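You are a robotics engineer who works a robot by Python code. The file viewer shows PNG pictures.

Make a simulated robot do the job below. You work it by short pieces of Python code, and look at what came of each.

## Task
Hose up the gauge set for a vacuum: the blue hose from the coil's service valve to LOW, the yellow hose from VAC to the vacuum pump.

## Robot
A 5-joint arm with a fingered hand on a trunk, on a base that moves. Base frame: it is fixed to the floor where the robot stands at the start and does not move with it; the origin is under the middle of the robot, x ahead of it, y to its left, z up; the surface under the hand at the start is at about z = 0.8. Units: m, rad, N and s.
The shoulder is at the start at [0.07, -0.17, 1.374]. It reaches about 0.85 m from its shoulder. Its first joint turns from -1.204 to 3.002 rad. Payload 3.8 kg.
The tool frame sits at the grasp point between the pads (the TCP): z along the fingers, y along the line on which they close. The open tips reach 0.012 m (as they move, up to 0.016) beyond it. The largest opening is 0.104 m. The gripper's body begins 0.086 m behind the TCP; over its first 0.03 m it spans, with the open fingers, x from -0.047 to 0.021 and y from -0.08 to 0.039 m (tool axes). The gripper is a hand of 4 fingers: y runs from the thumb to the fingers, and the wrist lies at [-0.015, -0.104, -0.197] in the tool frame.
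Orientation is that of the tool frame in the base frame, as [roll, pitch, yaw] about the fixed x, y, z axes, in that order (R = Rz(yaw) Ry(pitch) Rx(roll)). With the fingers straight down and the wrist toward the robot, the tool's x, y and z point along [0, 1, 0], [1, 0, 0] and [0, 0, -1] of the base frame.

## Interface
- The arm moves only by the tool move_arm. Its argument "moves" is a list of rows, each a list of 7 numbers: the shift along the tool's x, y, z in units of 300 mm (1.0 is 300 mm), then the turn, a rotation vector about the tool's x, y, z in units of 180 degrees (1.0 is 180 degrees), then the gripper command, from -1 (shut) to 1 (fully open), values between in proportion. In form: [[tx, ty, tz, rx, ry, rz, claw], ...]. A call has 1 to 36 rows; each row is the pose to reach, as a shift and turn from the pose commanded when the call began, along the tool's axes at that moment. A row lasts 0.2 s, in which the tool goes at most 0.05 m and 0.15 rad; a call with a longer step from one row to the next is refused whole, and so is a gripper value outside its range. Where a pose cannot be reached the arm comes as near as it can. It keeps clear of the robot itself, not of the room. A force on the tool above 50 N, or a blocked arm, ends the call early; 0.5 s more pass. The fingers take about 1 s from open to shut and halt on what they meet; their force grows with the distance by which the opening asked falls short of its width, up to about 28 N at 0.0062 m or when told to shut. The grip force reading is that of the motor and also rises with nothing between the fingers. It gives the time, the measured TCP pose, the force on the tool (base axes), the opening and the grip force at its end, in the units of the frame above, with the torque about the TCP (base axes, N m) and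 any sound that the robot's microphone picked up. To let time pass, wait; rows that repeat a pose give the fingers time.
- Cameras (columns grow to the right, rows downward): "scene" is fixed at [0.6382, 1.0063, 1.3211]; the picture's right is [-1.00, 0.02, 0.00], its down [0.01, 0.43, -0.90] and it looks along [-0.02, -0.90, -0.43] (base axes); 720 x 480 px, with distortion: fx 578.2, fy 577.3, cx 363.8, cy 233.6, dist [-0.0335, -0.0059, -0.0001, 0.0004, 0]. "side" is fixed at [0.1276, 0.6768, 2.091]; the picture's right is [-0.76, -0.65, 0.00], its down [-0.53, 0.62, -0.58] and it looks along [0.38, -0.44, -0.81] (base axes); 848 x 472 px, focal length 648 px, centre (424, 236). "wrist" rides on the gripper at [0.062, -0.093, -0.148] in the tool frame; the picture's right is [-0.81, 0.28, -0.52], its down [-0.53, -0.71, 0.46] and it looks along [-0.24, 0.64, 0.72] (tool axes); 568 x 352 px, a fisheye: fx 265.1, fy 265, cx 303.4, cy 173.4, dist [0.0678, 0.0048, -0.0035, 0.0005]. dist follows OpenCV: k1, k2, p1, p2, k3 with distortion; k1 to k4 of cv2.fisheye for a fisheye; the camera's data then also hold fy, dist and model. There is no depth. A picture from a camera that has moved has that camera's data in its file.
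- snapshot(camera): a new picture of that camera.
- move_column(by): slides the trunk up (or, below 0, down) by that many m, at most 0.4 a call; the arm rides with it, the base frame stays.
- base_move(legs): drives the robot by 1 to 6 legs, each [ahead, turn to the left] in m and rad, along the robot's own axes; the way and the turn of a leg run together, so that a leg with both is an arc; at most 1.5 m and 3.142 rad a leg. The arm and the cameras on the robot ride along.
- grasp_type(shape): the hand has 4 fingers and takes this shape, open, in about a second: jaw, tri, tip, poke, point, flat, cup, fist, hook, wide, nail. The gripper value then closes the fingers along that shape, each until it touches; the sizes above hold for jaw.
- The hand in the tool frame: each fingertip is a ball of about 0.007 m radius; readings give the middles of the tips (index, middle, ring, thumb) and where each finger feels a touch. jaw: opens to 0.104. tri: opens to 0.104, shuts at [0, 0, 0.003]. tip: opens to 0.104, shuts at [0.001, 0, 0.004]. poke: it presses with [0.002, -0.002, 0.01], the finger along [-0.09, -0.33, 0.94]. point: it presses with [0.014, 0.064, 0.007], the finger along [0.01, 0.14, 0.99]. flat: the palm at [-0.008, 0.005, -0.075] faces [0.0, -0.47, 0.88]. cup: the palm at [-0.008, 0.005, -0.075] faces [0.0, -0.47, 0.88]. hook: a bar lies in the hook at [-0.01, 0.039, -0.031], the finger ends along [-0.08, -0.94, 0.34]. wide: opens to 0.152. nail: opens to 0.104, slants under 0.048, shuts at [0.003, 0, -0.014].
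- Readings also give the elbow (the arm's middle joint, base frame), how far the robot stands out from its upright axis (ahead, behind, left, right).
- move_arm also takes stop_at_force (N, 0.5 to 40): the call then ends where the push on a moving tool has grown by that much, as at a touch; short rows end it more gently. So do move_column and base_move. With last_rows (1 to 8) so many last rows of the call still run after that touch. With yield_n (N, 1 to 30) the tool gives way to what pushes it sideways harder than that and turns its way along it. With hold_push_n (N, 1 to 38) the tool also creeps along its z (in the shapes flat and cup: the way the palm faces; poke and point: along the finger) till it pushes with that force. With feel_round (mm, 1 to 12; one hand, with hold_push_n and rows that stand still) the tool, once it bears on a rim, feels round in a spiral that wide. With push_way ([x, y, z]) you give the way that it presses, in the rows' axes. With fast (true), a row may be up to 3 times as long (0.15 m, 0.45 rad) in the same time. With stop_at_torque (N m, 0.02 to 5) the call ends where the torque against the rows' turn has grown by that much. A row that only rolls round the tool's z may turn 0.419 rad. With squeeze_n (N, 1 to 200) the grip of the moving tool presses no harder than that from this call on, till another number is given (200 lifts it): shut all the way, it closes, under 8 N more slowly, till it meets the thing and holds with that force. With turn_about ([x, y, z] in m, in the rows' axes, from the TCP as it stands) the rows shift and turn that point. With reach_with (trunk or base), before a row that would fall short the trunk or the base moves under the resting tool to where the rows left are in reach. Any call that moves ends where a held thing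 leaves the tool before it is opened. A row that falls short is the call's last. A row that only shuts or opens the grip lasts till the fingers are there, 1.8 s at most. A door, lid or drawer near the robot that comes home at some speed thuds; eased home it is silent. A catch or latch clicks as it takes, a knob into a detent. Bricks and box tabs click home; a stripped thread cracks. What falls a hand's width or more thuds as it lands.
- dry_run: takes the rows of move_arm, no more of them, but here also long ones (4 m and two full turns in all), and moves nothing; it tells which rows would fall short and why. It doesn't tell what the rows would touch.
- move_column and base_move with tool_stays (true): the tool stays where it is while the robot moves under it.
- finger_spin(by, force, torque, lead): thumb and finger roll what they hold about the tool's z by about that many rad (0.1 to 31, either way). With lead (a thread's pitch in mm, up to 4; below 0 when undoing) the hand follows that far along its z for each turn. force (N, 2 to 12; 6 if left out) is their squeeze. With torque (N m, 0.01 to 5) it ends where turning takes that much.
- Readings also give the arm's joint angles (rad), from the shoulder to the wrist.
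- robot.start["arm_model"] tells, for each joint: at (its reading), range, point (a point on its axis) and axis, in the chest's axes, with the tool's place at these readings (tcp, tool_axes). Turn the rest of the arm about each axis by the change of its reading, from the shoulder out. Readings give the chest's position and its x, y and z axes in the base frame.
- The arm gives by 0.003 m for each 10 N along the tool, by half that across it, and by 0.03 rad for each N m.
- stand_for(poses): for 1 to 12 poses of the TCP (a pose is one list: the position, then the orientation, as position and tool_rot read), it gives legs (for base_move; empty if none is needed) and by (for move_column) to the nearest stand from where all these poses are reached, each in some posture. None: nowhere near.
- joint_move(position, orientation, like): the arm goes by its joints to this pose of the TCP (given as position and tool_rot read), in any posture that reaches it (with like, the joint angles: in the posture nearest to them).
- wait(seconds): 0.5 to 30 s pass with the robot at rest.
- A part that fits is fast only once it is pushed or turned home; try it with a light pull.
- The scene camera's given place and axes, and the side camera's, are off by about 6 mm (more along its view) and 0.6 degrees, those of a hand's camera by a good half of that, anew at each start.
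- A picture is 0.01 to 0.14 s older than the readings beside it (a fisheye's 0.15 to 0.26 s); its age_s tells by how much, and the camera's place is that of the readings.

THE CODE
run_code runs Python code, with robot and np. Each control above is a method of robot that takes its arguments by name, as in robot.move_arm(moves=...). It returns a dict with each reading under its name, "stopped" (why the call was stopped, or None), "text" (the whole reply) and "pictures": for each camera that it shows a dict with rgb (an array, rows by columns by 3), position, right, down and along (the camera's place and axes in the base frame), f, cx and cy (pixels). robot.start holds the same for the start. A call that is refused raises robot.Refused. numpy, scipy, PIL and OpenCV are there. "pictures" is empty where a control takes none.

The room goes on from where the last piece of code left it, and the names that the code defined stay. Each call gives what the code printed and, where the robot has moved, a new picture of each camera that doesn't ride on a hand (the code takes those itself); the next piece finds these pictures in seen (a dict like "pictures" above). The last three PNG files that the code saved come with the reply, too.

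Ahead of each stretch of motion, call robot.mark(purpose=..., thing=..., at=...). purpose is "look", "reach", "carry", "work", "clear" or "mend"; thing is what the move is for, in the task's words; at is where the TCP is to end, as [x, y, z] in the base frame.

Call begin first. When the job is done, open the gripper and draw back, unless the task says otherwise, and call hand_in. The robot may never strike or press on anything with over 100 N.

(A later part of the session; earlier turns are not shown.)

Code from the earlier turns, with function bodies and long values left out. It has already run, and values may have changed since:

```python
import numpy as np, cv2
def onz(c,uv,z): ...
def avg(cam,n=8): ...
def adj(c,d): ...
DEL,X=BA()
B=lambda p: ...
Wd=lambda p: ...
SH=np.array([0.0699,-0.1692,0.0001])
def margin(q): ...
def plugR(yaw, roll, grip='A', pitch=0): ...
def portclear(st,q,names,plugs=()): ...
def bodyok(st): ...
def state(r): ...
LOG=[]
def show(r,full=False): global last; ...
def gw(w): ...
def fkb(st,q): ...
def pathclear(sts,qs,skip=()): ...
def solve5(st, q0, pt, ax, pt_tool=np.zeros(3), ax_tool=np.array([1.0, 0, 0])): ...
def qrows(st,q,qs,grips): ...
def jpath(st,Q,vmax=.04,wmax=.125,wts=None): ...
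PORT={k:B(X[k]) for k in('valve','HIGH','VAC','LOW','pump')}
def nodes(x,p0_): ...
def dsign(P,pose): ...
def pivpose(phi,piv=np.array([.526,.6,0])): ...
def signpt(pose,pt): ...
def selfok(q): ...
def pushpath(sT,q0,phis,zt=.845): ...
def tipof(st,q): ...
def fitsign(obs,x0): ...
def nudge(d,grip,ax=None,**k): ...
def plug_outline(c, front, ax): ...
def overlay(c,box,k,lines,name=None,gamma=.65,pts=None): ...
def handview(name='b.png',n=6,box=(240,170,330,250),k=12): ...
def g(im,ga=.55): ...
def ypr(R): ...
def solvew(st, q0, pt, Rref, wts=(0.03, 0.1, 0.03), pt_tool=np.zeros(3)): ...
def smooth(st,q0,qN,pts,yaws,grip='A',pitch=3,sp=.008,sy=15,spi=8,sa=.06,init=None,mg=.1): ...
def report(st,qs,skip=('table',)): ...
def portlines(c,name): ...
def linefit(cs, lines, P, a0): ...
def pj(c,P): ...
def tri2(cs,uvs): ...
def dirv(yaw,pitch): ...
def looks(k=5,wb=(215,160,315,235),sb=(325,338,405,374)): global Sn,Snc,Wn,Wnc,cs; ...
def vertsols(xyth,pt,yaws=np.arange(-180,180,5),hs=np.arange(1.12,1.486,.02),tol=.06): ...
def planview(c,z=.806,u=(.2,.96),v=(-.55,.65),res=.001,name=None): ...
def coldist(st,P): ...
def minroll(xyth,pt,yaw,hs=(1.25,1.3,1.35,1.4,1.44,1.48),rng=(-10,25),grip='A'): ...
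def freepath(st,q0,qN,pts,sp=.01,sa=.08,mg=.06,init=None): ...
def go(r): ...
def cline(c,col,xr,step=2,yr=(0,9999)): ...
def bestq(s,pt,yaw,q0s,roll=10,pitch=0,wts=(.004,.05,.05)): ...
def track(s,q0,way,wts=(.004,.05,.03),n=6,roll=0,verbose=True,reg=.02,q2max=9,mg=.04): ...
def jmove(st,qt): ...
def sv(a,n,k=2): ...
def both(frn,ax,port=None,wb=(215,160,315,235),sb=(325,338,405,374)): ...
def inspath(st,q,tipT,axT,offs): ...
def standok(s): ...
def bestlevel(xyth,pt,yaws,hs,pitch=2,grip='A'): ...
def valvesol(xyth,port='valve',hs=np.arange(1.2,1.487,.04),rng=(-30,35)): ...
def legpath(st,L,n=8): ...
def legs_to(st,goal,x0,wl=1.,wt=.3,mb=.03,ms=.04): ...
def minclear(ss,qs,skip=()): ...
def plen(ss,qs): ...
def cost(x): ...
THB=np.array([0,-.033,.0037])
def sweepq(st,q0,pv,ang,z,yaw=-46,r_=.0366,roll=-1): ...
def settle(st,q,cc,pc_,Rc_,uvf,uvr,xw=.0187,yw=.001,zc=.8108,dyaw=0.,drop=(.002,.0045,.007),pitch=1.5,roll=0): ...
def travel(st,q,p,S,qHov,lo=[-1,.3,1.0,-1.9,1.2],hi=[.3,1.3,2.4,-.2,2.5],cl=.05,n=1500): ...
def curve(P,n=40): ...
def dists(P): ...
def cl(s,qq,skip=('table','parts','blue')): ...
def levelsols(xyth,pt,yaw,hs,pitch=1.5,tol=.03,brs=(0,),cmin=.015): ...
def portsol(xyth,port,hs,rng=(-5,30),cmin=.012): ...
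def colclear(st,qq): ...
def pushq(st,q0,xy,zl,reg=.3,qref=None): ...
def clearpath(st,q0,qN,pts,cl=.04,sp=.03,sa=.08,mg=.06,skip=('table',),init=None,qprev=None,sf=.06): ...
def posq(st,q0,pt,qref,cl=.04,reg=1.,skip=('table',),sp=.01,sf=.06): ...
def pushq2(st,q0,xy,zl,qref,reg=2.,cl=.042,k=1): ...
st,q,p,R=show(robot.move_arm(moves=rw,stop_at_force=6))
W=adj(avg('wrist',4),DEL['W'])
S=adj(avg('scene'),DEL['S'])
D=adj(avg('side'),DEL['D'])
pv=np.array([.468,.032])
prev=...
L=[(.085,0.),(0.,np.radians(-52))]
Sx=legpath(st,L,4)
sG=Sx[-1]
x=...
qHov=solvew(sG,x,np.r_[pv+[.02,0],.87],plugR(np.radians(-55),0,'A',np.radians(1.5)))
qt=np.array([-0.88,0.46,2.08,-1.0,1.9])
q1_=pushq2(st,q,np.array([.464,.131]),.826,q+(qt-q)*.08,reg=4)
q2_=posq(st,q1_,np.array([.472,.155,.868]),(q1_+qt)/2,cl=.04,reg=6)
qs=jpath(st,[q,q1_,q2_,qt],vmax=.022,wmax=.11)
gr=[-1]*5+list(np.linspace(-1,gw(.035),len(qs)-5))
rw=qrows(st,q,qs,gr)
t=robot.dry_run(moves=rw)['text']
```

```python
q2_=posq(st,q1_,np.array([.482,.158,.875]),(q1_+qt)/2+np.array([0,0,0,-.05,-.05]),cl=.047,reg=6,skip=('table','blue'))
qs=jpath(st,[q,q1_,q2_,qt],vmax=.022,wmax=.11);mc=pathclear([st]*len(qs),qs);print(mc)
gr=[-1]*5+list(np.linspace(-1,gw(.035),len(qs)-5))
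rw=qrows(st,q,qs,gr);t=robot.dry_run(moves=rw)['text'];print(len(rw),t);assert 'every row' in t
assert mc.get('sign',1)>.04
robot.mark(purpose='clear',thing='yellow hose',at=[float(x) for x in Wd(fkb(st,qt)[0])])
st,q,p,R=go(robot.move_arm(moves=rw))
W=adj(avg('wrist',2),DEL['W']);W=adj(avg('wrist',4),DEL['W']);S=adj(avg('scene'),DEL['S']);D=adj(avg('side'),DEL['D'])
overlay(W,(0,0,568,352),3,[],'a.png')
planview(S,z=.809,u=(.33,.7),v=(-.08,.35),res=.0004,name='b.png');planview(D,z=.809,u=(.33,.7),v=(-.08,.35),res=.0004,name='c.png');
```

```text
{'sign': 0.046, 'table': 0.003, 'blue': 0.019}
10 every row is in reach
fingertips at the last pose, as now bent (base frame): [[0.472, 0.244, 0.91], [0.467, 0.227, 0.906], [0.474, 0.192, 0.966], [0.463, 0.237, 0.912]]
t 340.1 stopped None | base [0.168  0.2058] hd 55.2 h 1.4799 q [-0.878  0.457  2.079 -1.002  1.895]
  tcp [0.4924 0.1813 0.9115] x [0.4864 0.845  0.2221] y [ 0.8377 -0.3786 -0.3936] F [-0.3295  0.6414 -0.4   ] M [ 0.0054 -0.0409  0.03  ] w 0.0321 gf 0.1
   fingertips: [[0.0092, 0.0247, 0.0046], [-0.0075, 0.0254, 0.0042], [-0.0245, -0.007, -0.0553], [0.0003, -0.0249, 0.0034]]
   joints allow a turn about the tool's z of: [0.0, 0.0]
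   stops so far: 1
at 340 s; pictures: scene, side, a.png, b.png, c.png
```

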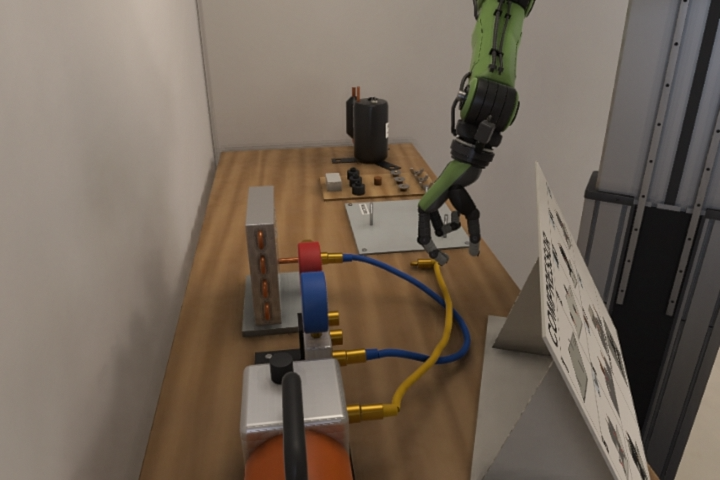

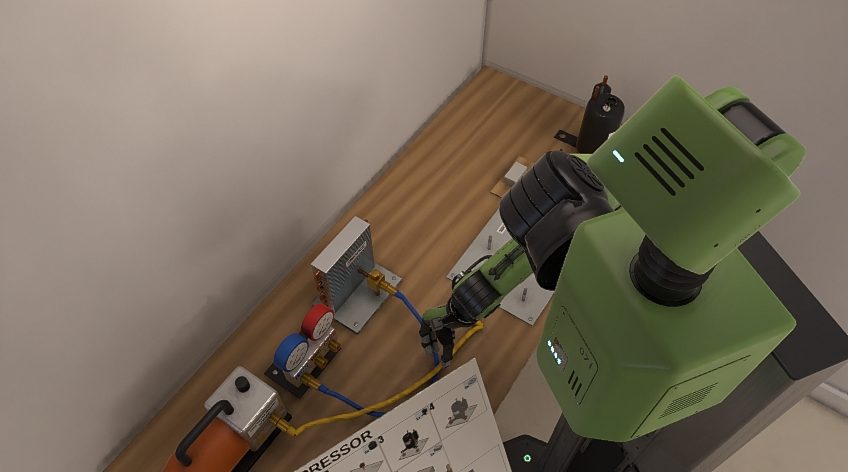

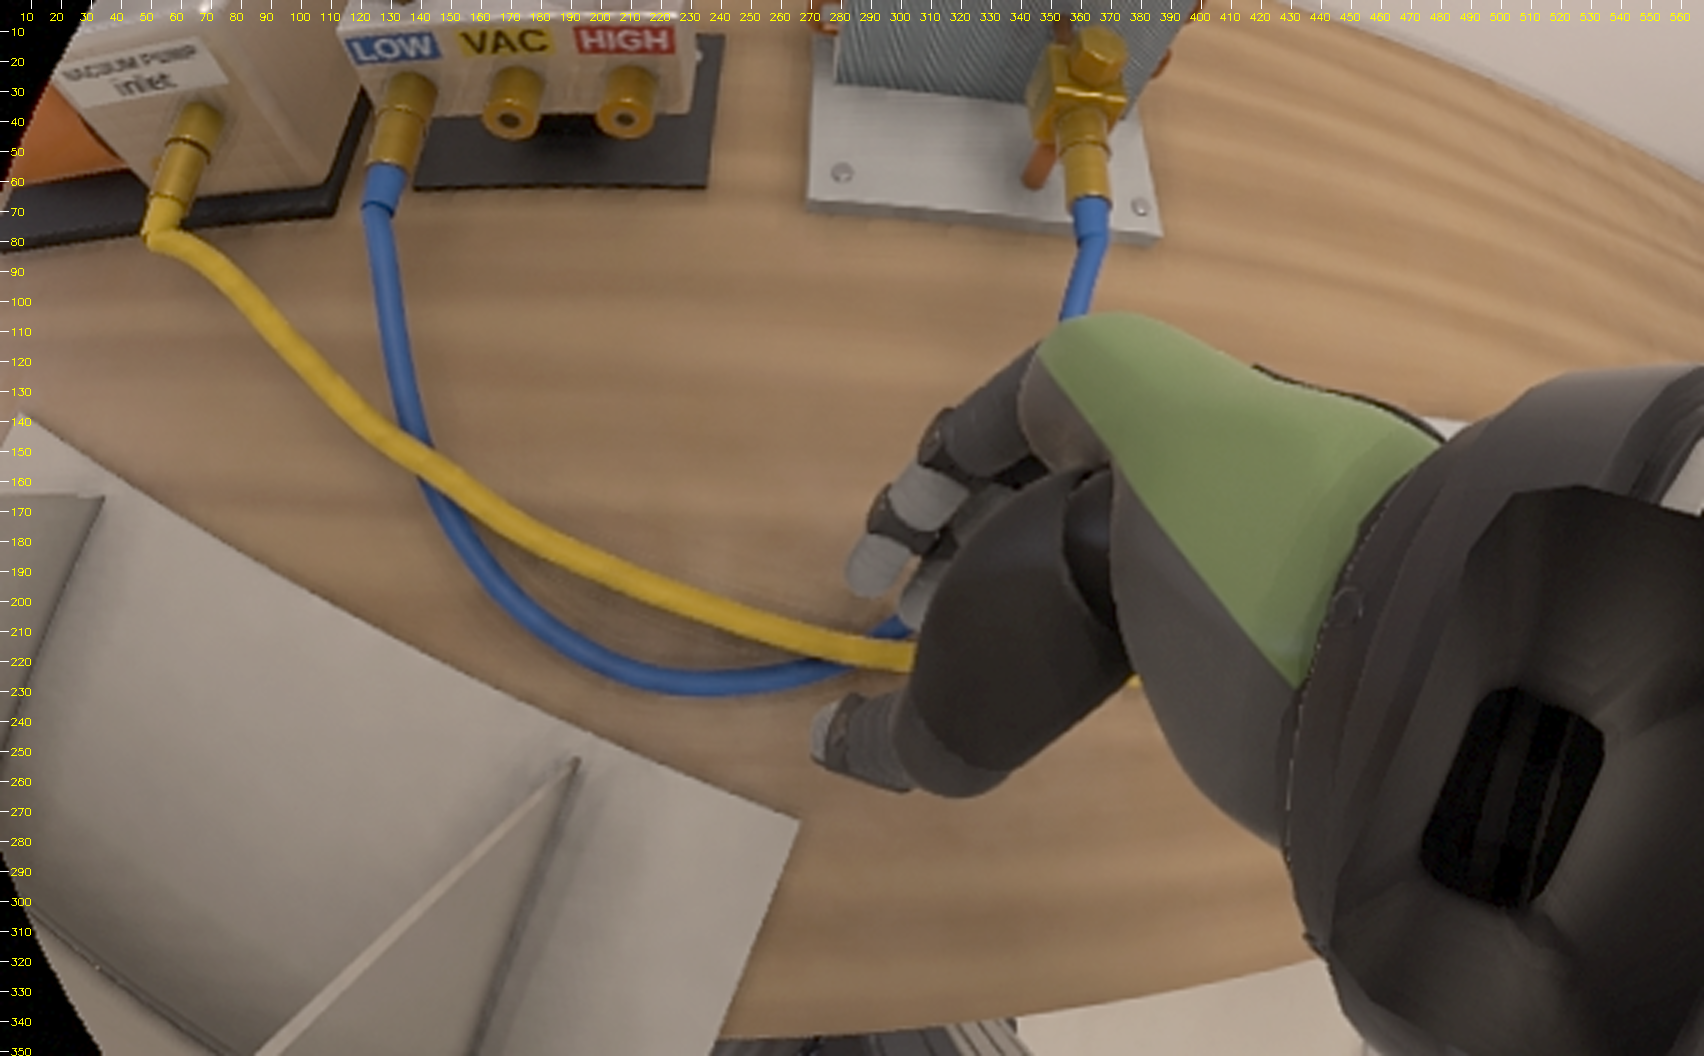

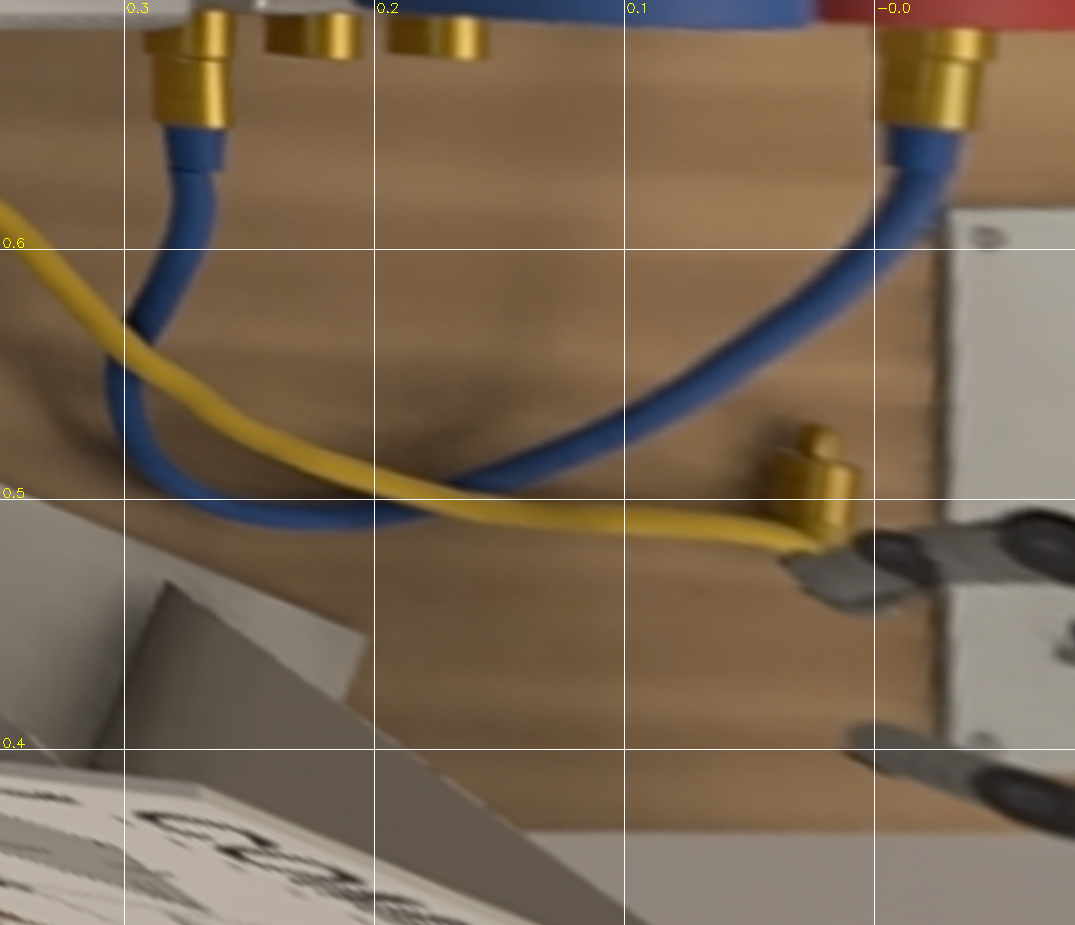

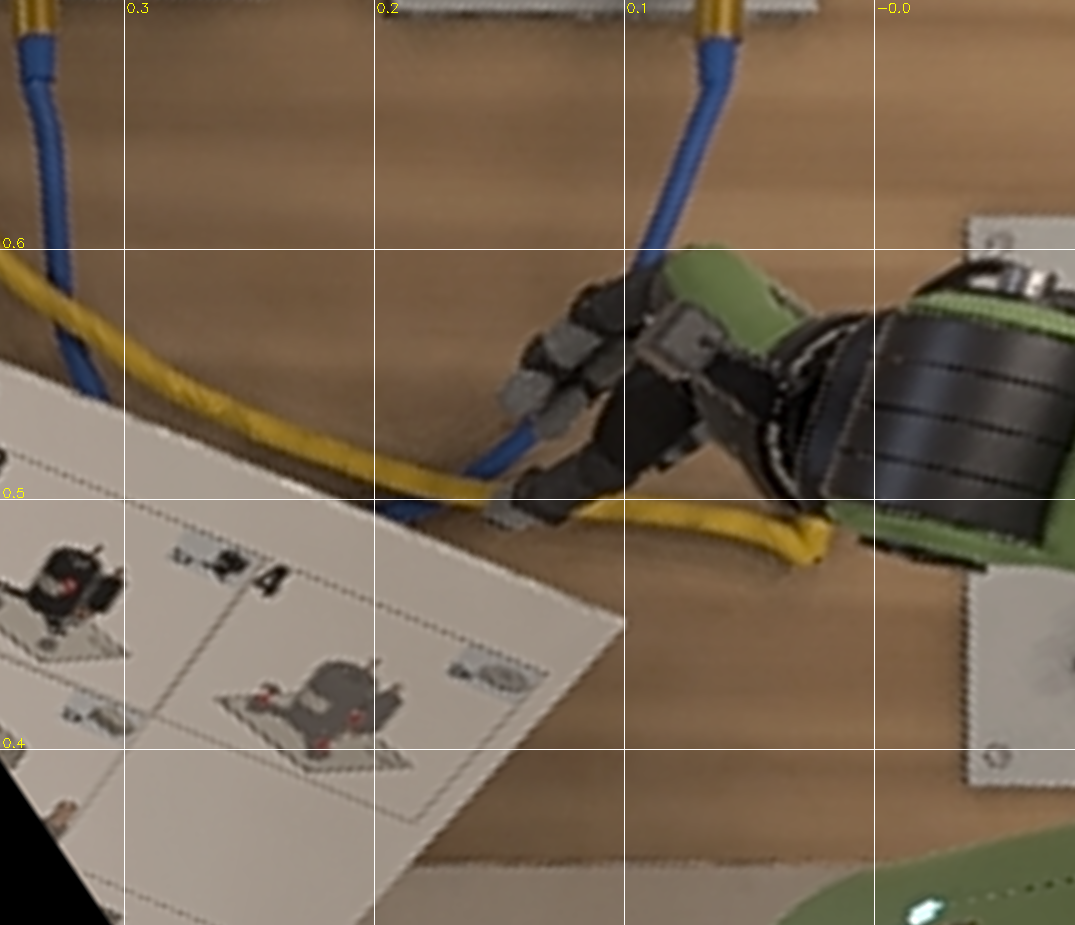

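```python
pv=np.array([.487,.025])
for a,th in[(.07,3),(.085,3),(.085,0),(.1,0),(.11,-2),(.11,1)]:
    L=[(a,0.),(0.,np.radians(th)-st[2])];Sx=legpath(st,L,4);sG=Sx[-1];print('---',a,th,np.round(sG[:2],3),min(coldist(s,(.265,.269)) for s in Sx),min(bodyok(s) for s in Sx),pathclear(Sx,[q]*len(Sx)))
    for yaw in(-74,-79,-84):
        pt=np.r_[pv+.021*dirv(yaw,0)[:2],.8125];x=solvew(sG,np.array([0,.15,1.15,-1.8,2.9]),pt,plugR(np.radians(yaw),0,'A',np.radians(1.5)),wts=(.03,.1,.03));report(sG,[x])
    for th2 in(30,38,46,54,62):
        s2=(sG[0],sG[1],np.radians(th2),1.48)
        try:
            x=solve5(s2,np.array([0,.3,1.4,-1.6,2.3]),PORT['VAC']-[.018,0,0],dirv(0,0));p1,R1=fkb(s2,x)
            print('    VAC',th2,x.round(2),ypr(R1).round(0),pathclear([s2],[x],skip=('table',)),round(portclear(s2,x,['HIGH','LOW'],['LOW']),3))
        except AssertionError: print('    VAC',th2,'none')
```

```text
--- 0.07 3 [0.208 0.263] 0.0822527135407526 0.07956580718146883 {'sign': 0.053, 'gus0': 0.075, 'parts': 0.048, 'blue': 0.046}
[ 0.04  0.14  1.15 -1.78  2.92] [0.493 0.005 0.813] [-77.   1.  -2.] self 0.28 {'parts': 0.046}
[ 0.06  0.14  1.1  -1.8   2.95] [0.491 0.004 0.812] [-79.   2.   0.] self 0.28 {'parts': 0.047}
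[ 0.08  0.14  1.06 -1.81  2.97] [0.489 0.004 0.812] [-80.   2.   2.] self 0.28 {'parts': 0.048}
    VAC 30 [ 0.06  0.07  1.44 -1.53  2.09] [  0.   0. -32.] {'sign': 0.026, 'gauge': 0.016, 'blue': 0.012} 0.0
    VAC 38 [ 0.01  0.16  1.48 -1.61  2.22] [ -0.   0. -26.] {'sign': 0.036, 'gauge': 0.016, 'blue': 0.011} 0.002
    VAC 46 [-0.03  0.24  1.48 -1.7   2.35] [ -0.  -0. -18.] {'sign': 0.048, 'gauge': 0.017, 'blue': 0.01} 0.004
    VAC 54 [-0.05  0.3   1.45 -1.8   2.47] [ 0.  0. -8.] {'sign': 0.062, 'gauge': 0.016, 'pump': 0.075, 'blue': 0.009} 0.006
    VAC 62 [-0.05  0.36  1.36 -1.9   2.56] [0. 0. 2.] {'sign': 0.075, 'gauge': 0.016, 'pump': 0.046, 'blue': 0.007} 0.005
--- 0.085 3 [0.216 0.276] 0.06725271354075257 0.07100786115423774 {'sign': 0.053, 'gus0': 0.075, 'parts': 0.054, 'blue': 0.047}
[ 0.02  0.16  1.16 -1.78  2.9 ] [0.493 0.005 0.813] [-76.   1.  -1.] self 0.30 {'parts': 0.046}
[ 0.04  0.16  1.11 -1.8   2.93] [0.491 0.004 0.812] [-78.   2.   1.] self 0.30 {'parts': 0.047}
[ 0.07  0.16  1.07 -1.82  2.95] [0.489 0.004 0.812] [-79.   2.   3.] self 0.30 {'parts': 0.047, 'blue': 0.08}
    VAC 30 [ 0.02  0.08  1.48 -1.55  2.09] [  0.   0. -31.] {'sign': 0.024, 'gauge': 0.016, 'blue': 0.012} 0.001
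    VAC 38 [-0.03  0.17  1.51 -1.62  2.23] [  0.   0. -25.] {'sign': 0.035, 'gauge': 0.016, 'blue': 0.011} 0.002
    VAC 46 [-0.06  0.24  1.52 -1.71  2.36] [ -0.  -0. -17.] {'sign': 0.048, 'gauge': 0.017, 'blue': 0.01} 0.005
    VAC 54 [-0.09  0.31  1.48 -1.81  2.48] [ 0.  0. -8.] {'sign': 0.064, 'gauge': 0.016, 'pump': 0.074, 'blue': 0.009} 0.006
    VAC 62 [-0.09  0.36  1.39 -1.91  2.57] [0. 0. 3.] {'sign': 0.077, 'gauge': 0.016, 'pump': 0.044, 'blue': 0.007} 0.005
--- 0.085 0 [0.216 0.276] 0.06725271354075257 0.07100786115423774 {'sign': 0.053, 'gus0': 0.075, 'parts': 0.052, 'blue': 0.046}
[ 0.03  0.14  1.17 -1.77  2.91] [0.493 0.005 0.813] [-79.   1.  -3.] self 0.28 {'parts': 0.047}
[ 0.06  0.14  1.12 -1.79  2.94] [0.491 0.004 0.813] [-81.   1.  -1.] self 0.28 {'parts': 0.048}
[ 0.09  0.14  1.07 -1.8   2.97] [0.489 0.004 0.812] [-83.   2.   1.] self 0.28 {'parts': 0.049}
    VAC 30 [ 0.02  0.08  1.48 -1.55  2.09] [  0.   0. -31.] {'sign': 0.024, 'gauge': 0.016, 'blue': 0.012} 0.001
    VAC 38 [-0.03  0.17  1.51 -1.62  2.23] [  0.   0. -25.] {'sign': 0.035, 'gauge': 0.016, 'blue': 0.011} 0.002
    VAC 46 [-0.06  0.24  1.52 -1.71  2.36] [ -0.  -0. -17.] {'sign': 0.048, 'gauge': 0.017, 'blue': 0.01} 0.005
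    VAC 54 [-0.09  0.31  1.48 -1.81  2.48] [ 0.  0. -8.] {'sign': 0.064, 'gauge': 0.016, 'pump': 0.074, 'blue': 0.009} 0.006
    VAC 62 [-0.09  0.36  1.39 -1.91  2.57] [0. 0. 3.] {'sign': 0.077, 'gauge': 0.016, 'pump': 0.044, 'blue': 0.007} 0.005
--- 0.1 0 [0.225 0.288] 0.05225271354075259 0.062449915127006594 {'sign': 0.053, 'gus0': 0.075, 'parts': 0.057, 'blue': 0.049}
[ 0.01  0.16  1.18 -1.77  2.88] [0.493 0.005 0.813] [-78.   1.  -3.] self 0.30 {'parts': 0.046}
[ 0.04  0.16  1.13 -1.79  2.91] [0.491 0.004 0.813] [-80.   1.  -1.] self 0.30 {'parts': 0.047}
[ 0.07  0.16  1.08 -1.81  2.94] [0.489 0.004 0.812] [-81.   2.   1.] self 0.30 {'parts': 0.048}
    VAC 30 [-0.02  0.1   1.52 -1.56  2.09] [  0.   0. -31.] {'sign': 0.022, 'gauge': 0.016, 'blue': 0.012} 0.001
    VAC 38 [-0.06  0.18  1.55 -1.63  2.23] [  0.   0. -24.] {'sign': 0.035, 'gauge': 0.016, 'blue': 0.011} 0.002
    VAC 46 [-0.1   0.25  1.56 -1.71  2.37] [ -0.   0. -16.] {'sign': 0.049, 'gauge': 0.016, 'blue': 0.01} 0.005
    VAC 54 [-0.13  0.31  1.52 -1.81  2.49] [ 0.  0. -7.] {'sign': 0.065, 'gauge': 0.016, 'pump': 0.074, 'blue': 0.009} 0.006
    VAC 62 [-0.13  0.36  1.42 -1.92  2.58] [-0.  0.  4.] {'sign': 0.079, 'gauge': 0.016, 'pump': 0.041, 'blue': 0.007} 0.004
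--- 0.11 -2 [0.231 0.296] 0.042252713540752586 0.0567446177755192 {'sign': 0.054, 'gus0': 0.075, 'parts': 0.06, 'blue': 0.051}
[ 0.01  0.16  1.19 -1.76  2.87] [0.493 0.005 0.813] [-79.   1.  -4.] self 0.30 {'parts': 0.046}
[ 0.04  0.16  1.14 -1.78  2.9 ] [0.491 0.004 0.813] [-81.   1.  -2.] self 0.30 {'parts': 0.048}
[ 0.07  0.16  1.09 -1.8   2.93] [0.489 0.004 0.812] [-83.   2.   1.] self 0.30 {'parts': 0.049}
    VAC 30 [-0.04  0.1   1.54 -1.56  2.1 ] [  0.   0. -30.] {'sign': 0.022, 'gauge': 0.016, 'blue': 0.012} 0.001
    VAC 38 [-0.09  0.19  1.57 -1.63  2.24] [ -0.   0. -24.] {'sign': 0.034, 'gauge': 0.016, 'blue': 0.011} 0.003
    VAC 46 [-0.13  0.26  1.58 -1.72  2.37] [ -0.   0. -16.] {'sign': 0.049, 'gauge': 0.016, 'blue': 0.009} 0.005
    VAC 54 [-0.15  0.32  1.54 -1.82  2.49] [ 0.  0. -6.] {'sign': 0.067, 'gauge': 0.016, 'pump': 0.073, 'blue': 0.009} 0.006
    VAC 62 [-0.16  0.36  1.45 -1.92  2.59] [-0.  0.  5.] {'sign': 0.08, 'gauge': 0.016, 'pump': 0.04, 'blue': 0.007} 0.004
--- 0.11 1 [0.231 0.296] 0.042252713540752586 0.0567446177755192 {'sign': 0.054, 'gus0': 0.075, 'parts': 0.063, 'blue': 0.051}
[-0.    0.18  1.18 -1.77  2.86] [0.493 0.005 0.813] [-76.   1.  -1.] self 0.32 {'parts': 0.046}
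[ 0.03  0.18  1.13 -1.79  2.89] [0.491 0.004 0.812] [-78.   2.   1.] self 0.32 {'parts': 0.047}
[ 0.05  0.18  1.08 -1.81  2.92] [0.489 0.004 0.812] [-80.   2.   3.] self 0.32 {'parts': 0.048, 'blue': 0.08}
    VAC 30 [-0.04  0.1   1.54 -1.56  2.1 ] [  0.   0. -30.] {'sign': 0.022, 'gauge': 0.016, 'blue': 0.012} 0.001
    VAC 38 [-0.09  0.19  1.57 -1.63  2.24] [ -0.   0. -24.] {'sign': 0.034, 'gauge': 0.016, 'blue': 0.011} 0.003
    VAC 46 [-0.13  0.26  1.58 -1.72  2.37] [ -0.   0. -16.] {'sign': 0.049, 'gauge': 0.016, 'blue': 0.009} 0.005
    VAC 54 [-0.15  0.32  1.54 -1.82  2.49] [ 0.  0. -6.] {'sign': 0.067, 'gauge': 0.016, 'pump': 0.073, 'blue': 0.009} 0.006
    VAC 62 [-0.16  0.36  1.45 -1.92  2.59] [-0.  0.  5.] {'sign': 0.08, 'gauge': 0.016, 'pump': 0.04, 'blue': 0.007} 0.004
at 340 s; pictures: none, as the robot has not moved
```

```python
L=[(.085,0.),(0.,np.radians(0)-st[2])];Sx=legpath(st,L,6);print(pathclear(Sx,[q]*len(Sx)))
robot.mark(purpose='reach',thing='yellow hose (free plug)',at=[float(x) for x in Wd(np.array([.491,.004,.8175]))])
st,q,p,R=go(robot.base_move(legs=[[float(a),float(b)] for a,b in L]))
W=adj(avg('wrist',2),DEL['W']);W=adj(avg('wrist',4),DEL['W']);S=adj(avg('scene'),DEL['S']);D=adj(avg('side'),DEL['D'])
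overlay(W,(0,0,568,352),3,[],'a.png')
planview(S,z=.809,u=(.4,.6),v=(-.08,.2),res=.00025,name='b.png');planview(W,z=.809,u=(.4,.6),v=(-.08,.2),res=.00025,name='c.png');
```

```text
{'sign': 0.053, 'gus0': 0.075, 'parts': 0.052, 'blue': 0.047}
t 343.4 stopped None | base [0.2145 0.2744] hd 1.5 h 1.4813 q [-0.878  0.457  2.077 -0.998  1.892]
  tcp [ 0.3865 -0.0018  0.911 ] x [0.9685 0.1085 0.2241] y [ 0.1919 -0.8987 -0.3944] F [ 0.0541 -0.4087  0.    ] M [-0.0386  0.0145  0.03  ] w 0.0331 gf 0.1
   fingertips: [[0.0092, 0.0247, 0.0046], [-0.0075, 0.0254, 0.0042], [-0.0245, -0.007, -0.0553], [0.0003, -0.0249, 0.0034]]
   stops so far: 1
at 343 s; pictures: scene, side, a.png, b.png, c.png
```

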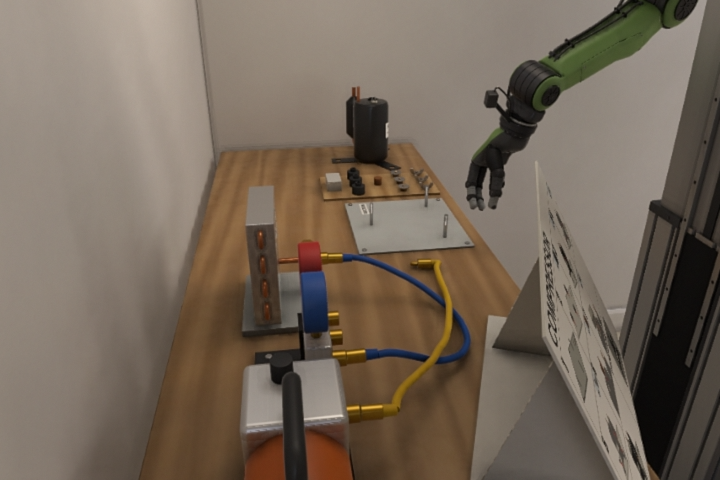

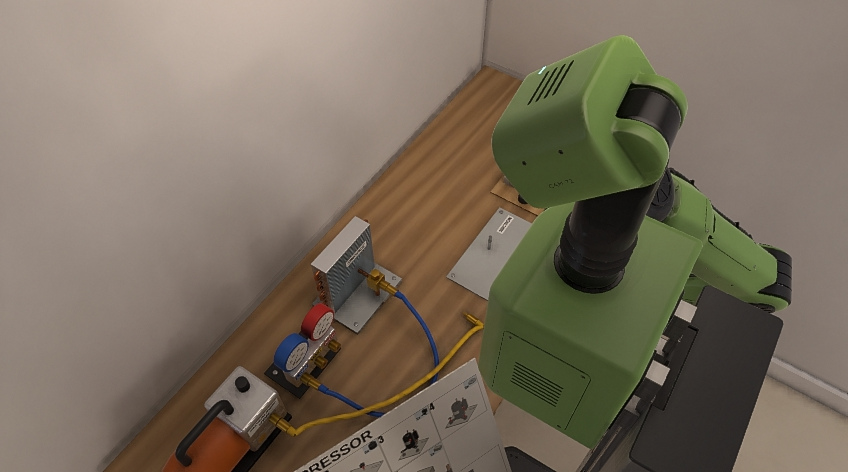

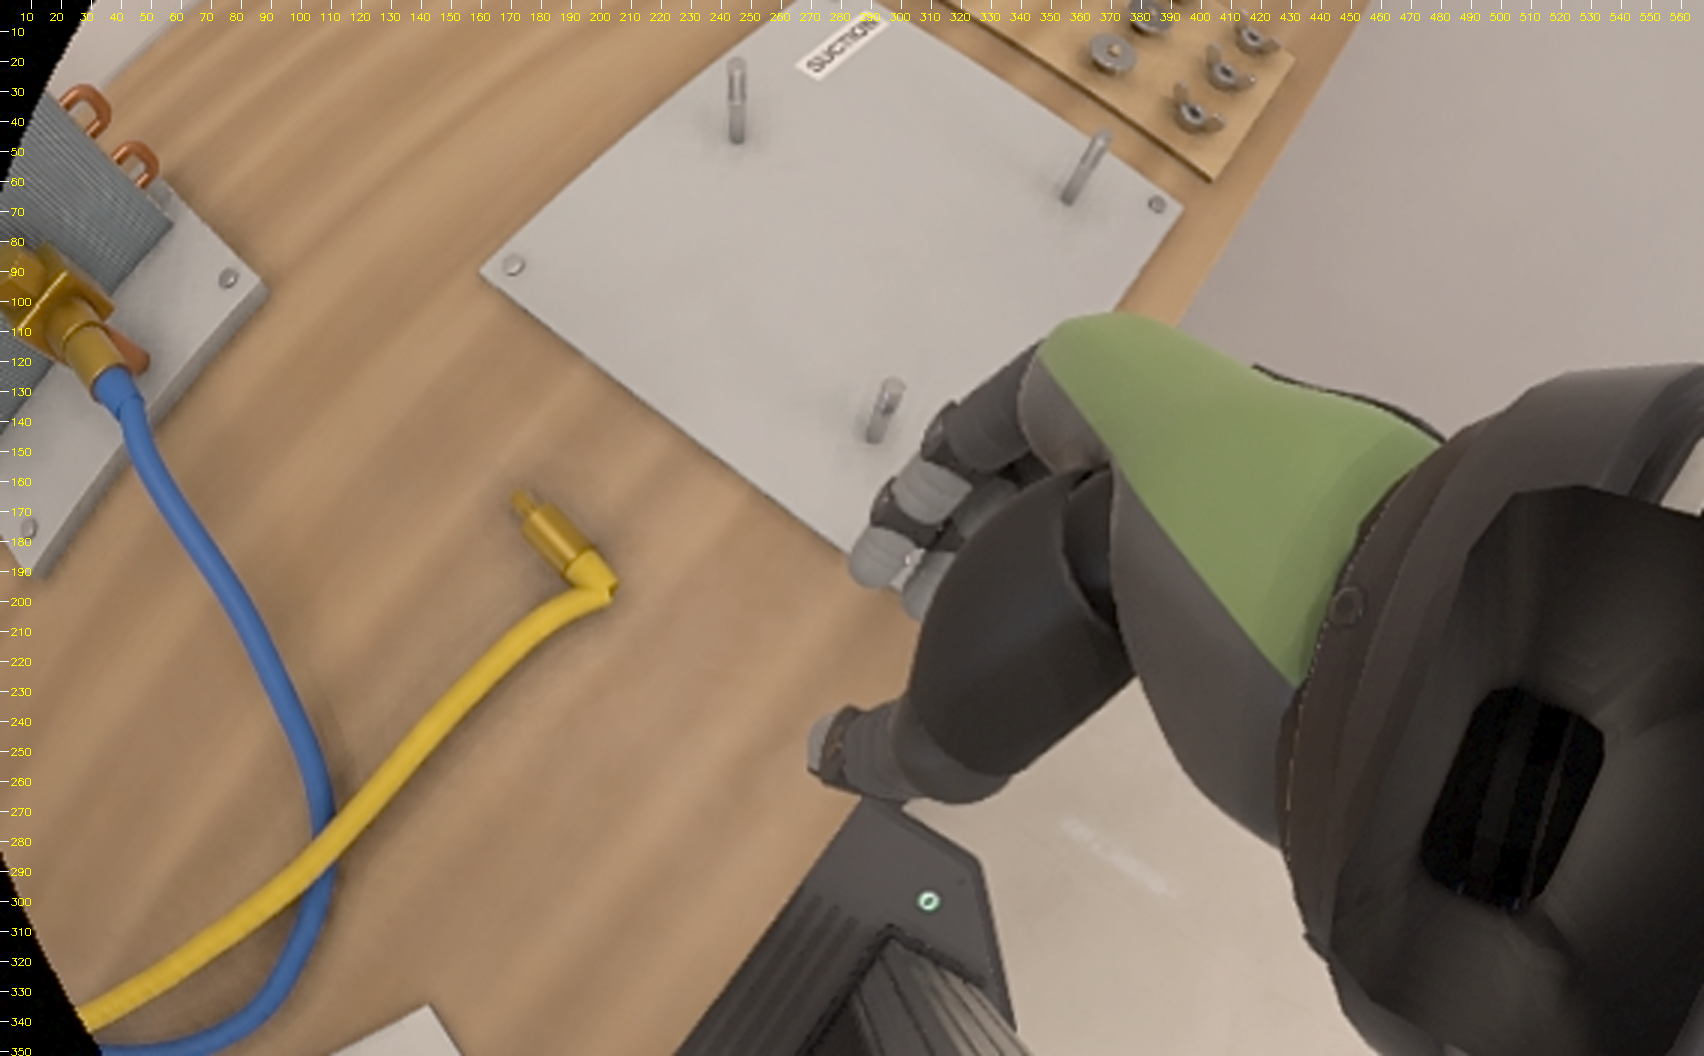

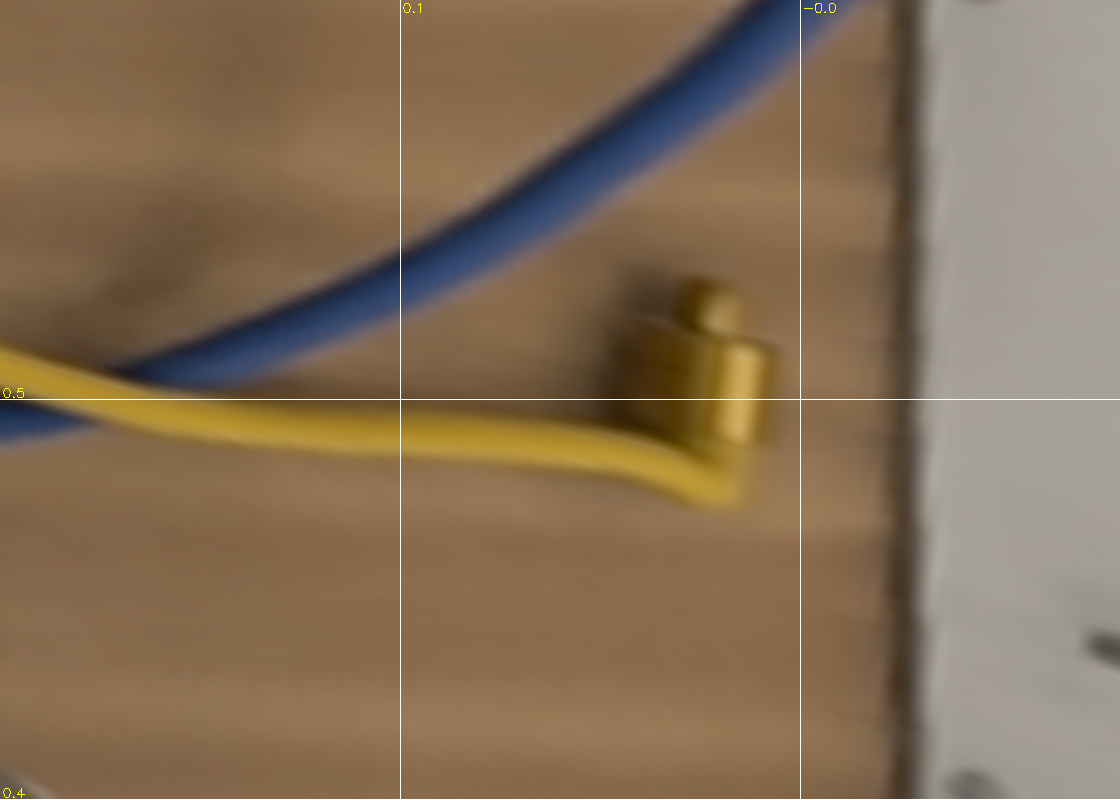

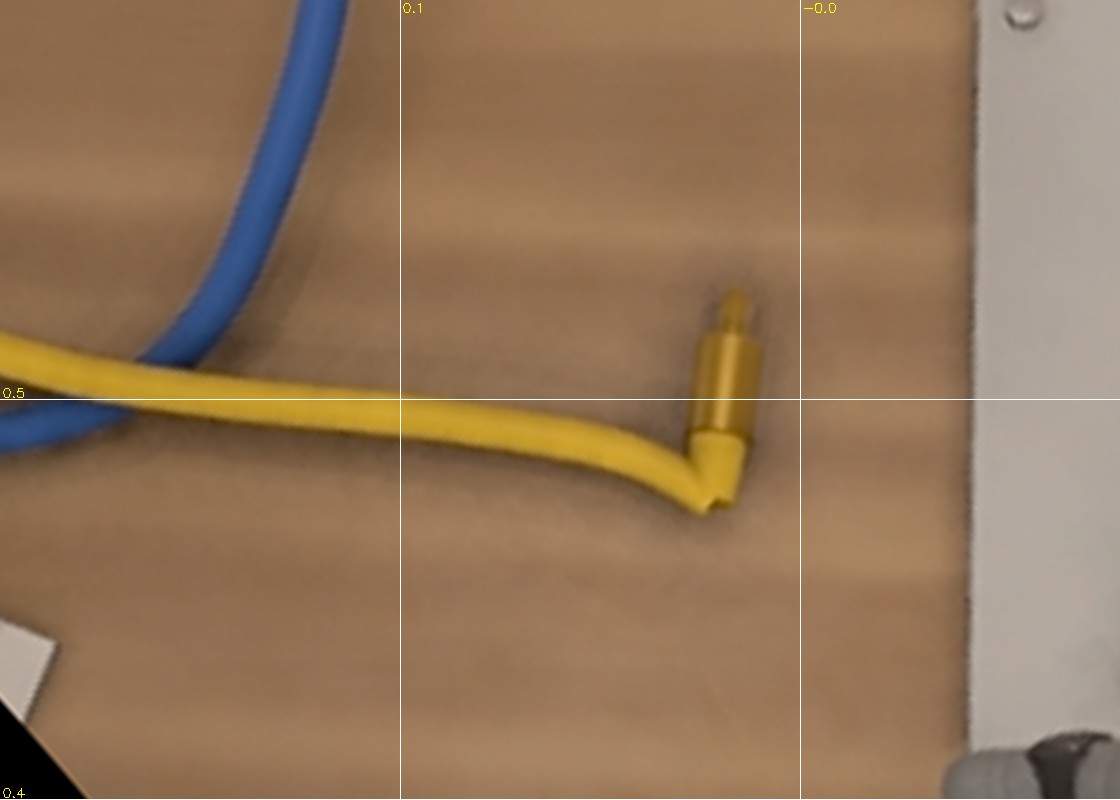

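```python
def lev(pt,yaw=-79,pt_tool=np.zeros(3),q0=np.array([0,.15,1.15,-1.8,2.9])):
    return solvew(st,q0,np.array(pt),plugR(np.radians(yaw),0,'A',np.radians(1.5)),wts=(.06,.1,.02),pt_tool=pt_tool)
qa=lev([.510,.042,.845],-74,THB);qb=lev([.510,.040,.8145],-76,THB);qc=lev([.5115,.026,.8145],-77,THB);qd=lev([.5095,.0105,.8145],-78,THB)
qe=lev([.493,.003,.8175]);qf=lev([.510,.002,.8175])
report(st,[qa,qb,qc,qd,qe,qf])
qm=posq(st,(q+qa)/2,np.array([.445,.03,.895]),(q+qa)/2,reg=6)
qs=jpath(st,[q,qm,qa,qb],vmax=.03,wmax=.12);report(st,qs)
```

```text
[-0.04  0.11  1.37 -1.95  2.97] [0.477 0.037 0.848] [-80.   0.  -1.] self 0.25 {}
[ 0.    0.1   1.21 -1.83  2.97] [0.477 0.035 0.818] [-81.   0.  -1.] self 0.24 {'parts': 0.077}
[ 0.01  0.12  1.19 -1.83  2.97] [0.479 0.021 0.818] [-81.   1.  -0.] self 0.26 {'parts': 0.064}
[ 0.01  0.15  1.18 -1.82  2.93] [0.477 0.004 0.818] [-79.   1.  -0.] self 0.29 {'parts': 0.047}
[ 0.06  0.15  1.12 -1.81  2.93] [0.493 0.003 0.818] [-79.   1.  -0.] self 0.29 {'parts': 0.046}
[ 0.12  0.15  1.04 -1.8   2.93] [0.51  0.002 0.818] [-80.   1.  -0.] self 0.29 {'parts': 0.045}
[-0.86  0.44  2.08 -1.02  1.92] [ 0.389 -0.     0.911] [  4.  13. -24.] self 0.40 {'parts': 0.052}
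[-0.82  0.41  2.07 -1.08  1.97] [0.398 0.003 0.909] [ -2.  12. -24.] self 0.37 {'parts': 0.053}
[-0.78  0.38  2.07 -1.15  2.04] [0.407 0.008 0.907] [ -8.  12. -25.] self 0.33 {'parts': 0.054}
[-0.73  0.34  2.06 -1.22  2.11] [0.416 0.012 0.905] [-14.  11. -26.] self 0.30 {'parts': 0.056}
[-0.69  0.31  2.04 -1.29  2.18] [0.424 0.017 0.902] [-21.  10. -27.] self 0.27 {'parts': 0.057}
[-0.64  0.28  2.03 -1.36  2.25] [0.432 0.021 0.899] [-27.   8. -27.] self 0.24 {'parts': 0.06}
[-0.59  0.25  2.   -1.43  2.32] [0.439 0.025 0.896] [-33.   7. -27.] self 0.21 {'parts': 0.063}
[-0.54  0.22  1.98 -1.51  2.39] [0.444 0.028 0.892] [-39.   5. -26.] self 0.19 {'parts': 0.067}
[-0.48  0.2   1.94 -1.59  2.47] [0.449 0.03  0.889] [-45.   3. -25.] self 0.17 {'parts': 0.069}
[-0.43  0.18  1.9  -1.66  2.54] [0.453 0.032 0.885] [-50.   1. -22.] self 0.17 {'parts': 0.071}
[-0.37  0.17  1.85 -1.74  2.61] [0.457 0.033 0.882] [-56.   0. -20.] self 0.20 {'parts': 0.073}
[-0.31  0.15  1.8  -1.81  2.69] [0.461 0.035 0.88 ] [-61.  -1. -16.] self 0.24 {'parts': 0.076}
[-0.25  0.14  1.73 -1.88  2.76] [0.464 0.036 0.877] [-67.  -1. -13.] self 0.28 {'parts': 0.078}
[-0.19  0.13  1.65 -1.94  2.84] [0.468 0.037 0.875] [-72.  -1.  -9.] self 0.27 {}
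[-0.12  0.12  1.55 -1.98  2.91] [0.472 0.037 0.869] [-77.  -0.  -4.] self 0.26 {}
[-0.04  0.11  1.37 -1.95  2.97] [0.477 0.037 0.848] [-80.   0.  -1.] self 0.25 {}
[-0.01  0.1   1.25 -1.87  2.97] [0.478 0.035 0.826] [-81.   0.  -1.] self 0.24 {'parts': 0.078}
[ 0.    0.1   1.21 -1.83  2.97] [0.477 0.035 0.818] [-81.   0.  -1.] self 0.24 {'parts': 0.077}
at 343 s; pictures: none, as the robot has not moved
```

```python
qa2=qa+np.array([-.01,0,0,.01,-.012]);qb2=qb+np.array([0,0,0,0,-.008]);qc2=qc+np.array([0,0,0,0,-.008])
qm=posq(st,(q+qa)/2,np.array([.445,.03,.888]),(q+qa)/2,reg=6)
qs=jpath(st,[q,qm,qa2],vmax=.03,wmax=.12);print(min(margin(x) for x in qs))
gr=list(np.linspace(gw(.035),gw(.05),6))+[gw(.05)]*(len(qs)-6)
rw=qrows(st,q,qs,gr);t=robot.dry_run(moves=rw)['text'];print(len(rw),t);assert 'every row' in t
st,q,p,R=go(robot.move_arm(moves=rw))
W=adj(avg('wrist',2),DEL['W']);W=adj(avg('wrist',4),DEL['W'])
tipsw=lambda x,w:(lambda pr:pr[0]+np.array([[.0085,w/2+.008,.004],[-.0085,w/2+.008,.004],[0,-w/2-.008,.0037]])@pr[1].T)(fkb(st,x))
overlay(W,(200,130,380,290),7,[],'a.png',pts=pj(W,tipsw(qb2,.05)))
```

```text
0.0420000002365879
16 every row is in reach
fingertips at the last pose, as now bent (base frame): [[0.446, 0.075, 0.84], [0.441, 0.091, 0.84], [0.466, 0.116, 0.899], [0.491, 0.098, 0.841]]
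t 346.9 stopped None | base [0.2161 0.2746] hd 1.5 h 1.4800 q [-0.045  0.106  1.367 -1.946  2.962]
  tcp [0.4757 0.0354 0.8448] x [ 0.1745 -0.9847 -0.001 ] y [-0.9846 -0.1744 -0.0136] F [-0.2981  0.034   0.3   ] M [-0.0077  0.021  -0.03  ] w 0.0491 gf 0.0
   fingertips: [[0.009, 0.0316, 0.004], [-0.0082, 0.0319, 0.0042], [-0.0245, -0.007, -0.0553], [0.0008, -0.0329, 0.0024]]
   joints allow a turn about the tool's z of: [0.0, 0.0]
   stops so far: 1
at 347 s; pictures: scene, side, a.png
```

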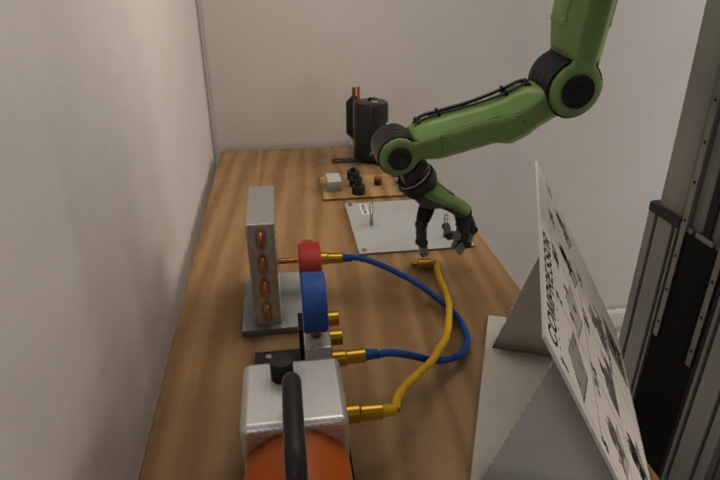

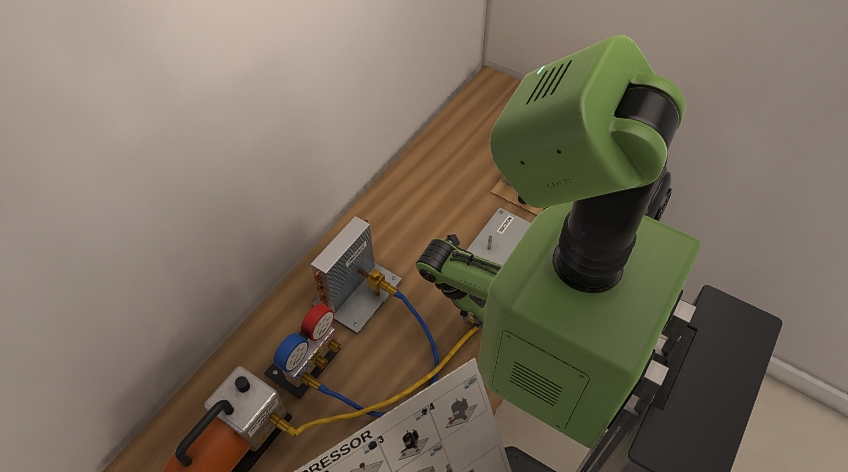

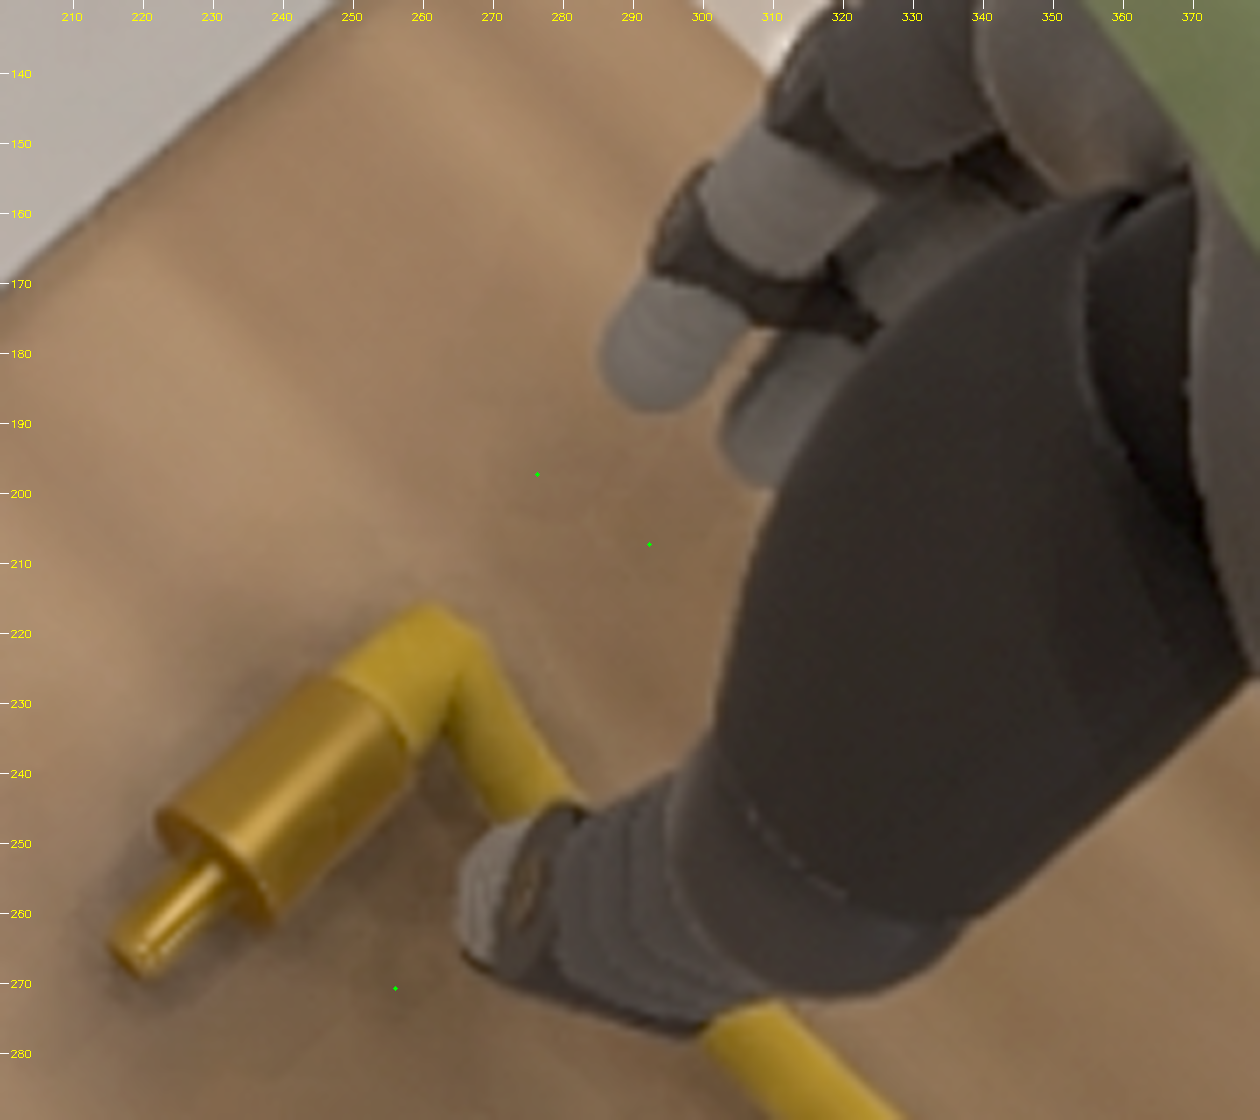

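```python
print(fkb(st,q)[0],p)
for uv in[(264.5,219),(230.5,253.5),(219.5,266),(277,245),(305,274)]: print(uv,B(onz(W,uv,.8108)).round(4))
qb=lev([.5105,.039,.8150],-75,THB);qc=lev([.5115,.026,.8150],-76,THB);qd=lev([.5095,.0105,.8150],-78,THB)
qs=jpath(st,[q,qb],vmax=.01)+jpath(st,[qb,qc,qd],vmax=.006);report(st,qs)
```

```text
[0.4759 0.0373 0.8448] [0.4757 0.0354 0.8448]
(264.5, 219) [0.4714 0.024  0.8108]
(230.5, 253.5) [0.5124 0.0182 0.8108]
(219.5, 266) [0.525  0.0171 0.8108]
(277, 245) [0.4827 0.0446 0.8108]
(305, 274) [0.4881 0.0778 0.8108]
[-0.04  0.11  1.35 -1.93  2.96] [0.476 0.037 0.842] [-80.   0.  -1.] self 0.25 {}
[-0.03  0.11  1.31 -1.91  2.97] [0.477 0.036 0.835] [-80.   0.  -1.] self 0.25 {'parts': 0.079}
[-0.02  0.11  1.27 -1.88  2.97] [0.478 0.035 0.827] [-80.   0.  -1.] self 0.25 {'parts': 0.077}
[-0.01  0.11  1.23 -1.85  2.97] [0.478 0.034 0.821] [-81.   0.  -1.] self 0.25 {'parts': 0.077}
[-0.    0.11  1.22 -1.84  2.97] [0.478 0.034 0.818] [-81.   0.  -1.] self 0.25 {'parts': 0.076}
[-0.    0.11  1.22 -1.84  2.97] [0.478 0.032 0.818] [-81.   0.  -1.] self 0.25 {'parts': 0.074}
[ 0.    0.12  1.21 -1.84  2.97] [0.479 0.027 0.818] [-81.   1.  -1.] self 0.26 {'parts': 0.07}
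[ 0.    0.12  1.2  -1.84  2.97] [0.479 0.021 0.818] [-80.   1.  -0.] self 0.26 {'parts': 0.064}
[ 0.01  0.13  1.2  -1.84  2.96] [0.479 0.016 0.819] [-80.   1.  -0.] self 0.27 {'parts': 0.059}
[ 0.    0.14  1.2  -1.83  2.95] [0.478 0.01  0.819] [-80.   1.  -0.] self 0.28 {'parts': 0.053}
[ 0.    0.15  1.2  -1.83  2.94] [0.477 0.006 0.819] [-79.   1.  -0.] self 0.29 {'parts': 0.048}
[ 0.    0.15  1.2  -1.83  2.93] [0.477 0.004 0.819] [-79.   1.  -0.] self 0.29 {'parts': 0.047}
at 347 s; pictures: none, as the robot has not moved
```

```python
rw=qrows(st,q,qs,[gw(.05)]*len(qs));t=robot.dry_run(moves=rw)['text'];assert 'every row' in t
robot.mark(purpose='work',thing='yellow hose (line up its free plug)',at=[float(x) for x in Wd(fkb(st,qd)[0])])
st,q,p,R=show(robot.move_arm(moves=rw,stop_at_force=4))
W=adj(avg('wrist',2),DEL['W']);W=adj(avg('wrist',4),DEL['W'])
overlay(W,(220,150,380,310),7,[],'a.png')
planview(W,z=.8108,u=(.42,.56),v=(-.06,.12),res=.00017,name='c.png');
```

```text
t 349.8 stopped None | base [0.2157 0.2745] hd 1.5 h 1.4800 q [ 0.     0.15   1.196 -1.822  2.934]
  tcp [0.4766 0.0035 0.8172] x [ 0.1911 -0.9813  0.025 ] y [-0.9815 -0.1913 -0.0066] F [ 0.5509 -0.4654  0.6   ] M [-0.0122 -0.0187 -0.02  ] w 0.049 gf 0.1
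   fingertips: [[0.009, 0.0316, 0.004], [-0.0082, 0.0319, 0.0042], [-0.0245, -0.007, -0.0553], [0.0008, -0.0329, 0.0024]]
   joints allow a turn about the tool's z of: [0.0, 0.0]
   stops so far: 1
at 350 s; pictures: scene, side, a.png, c.png
```

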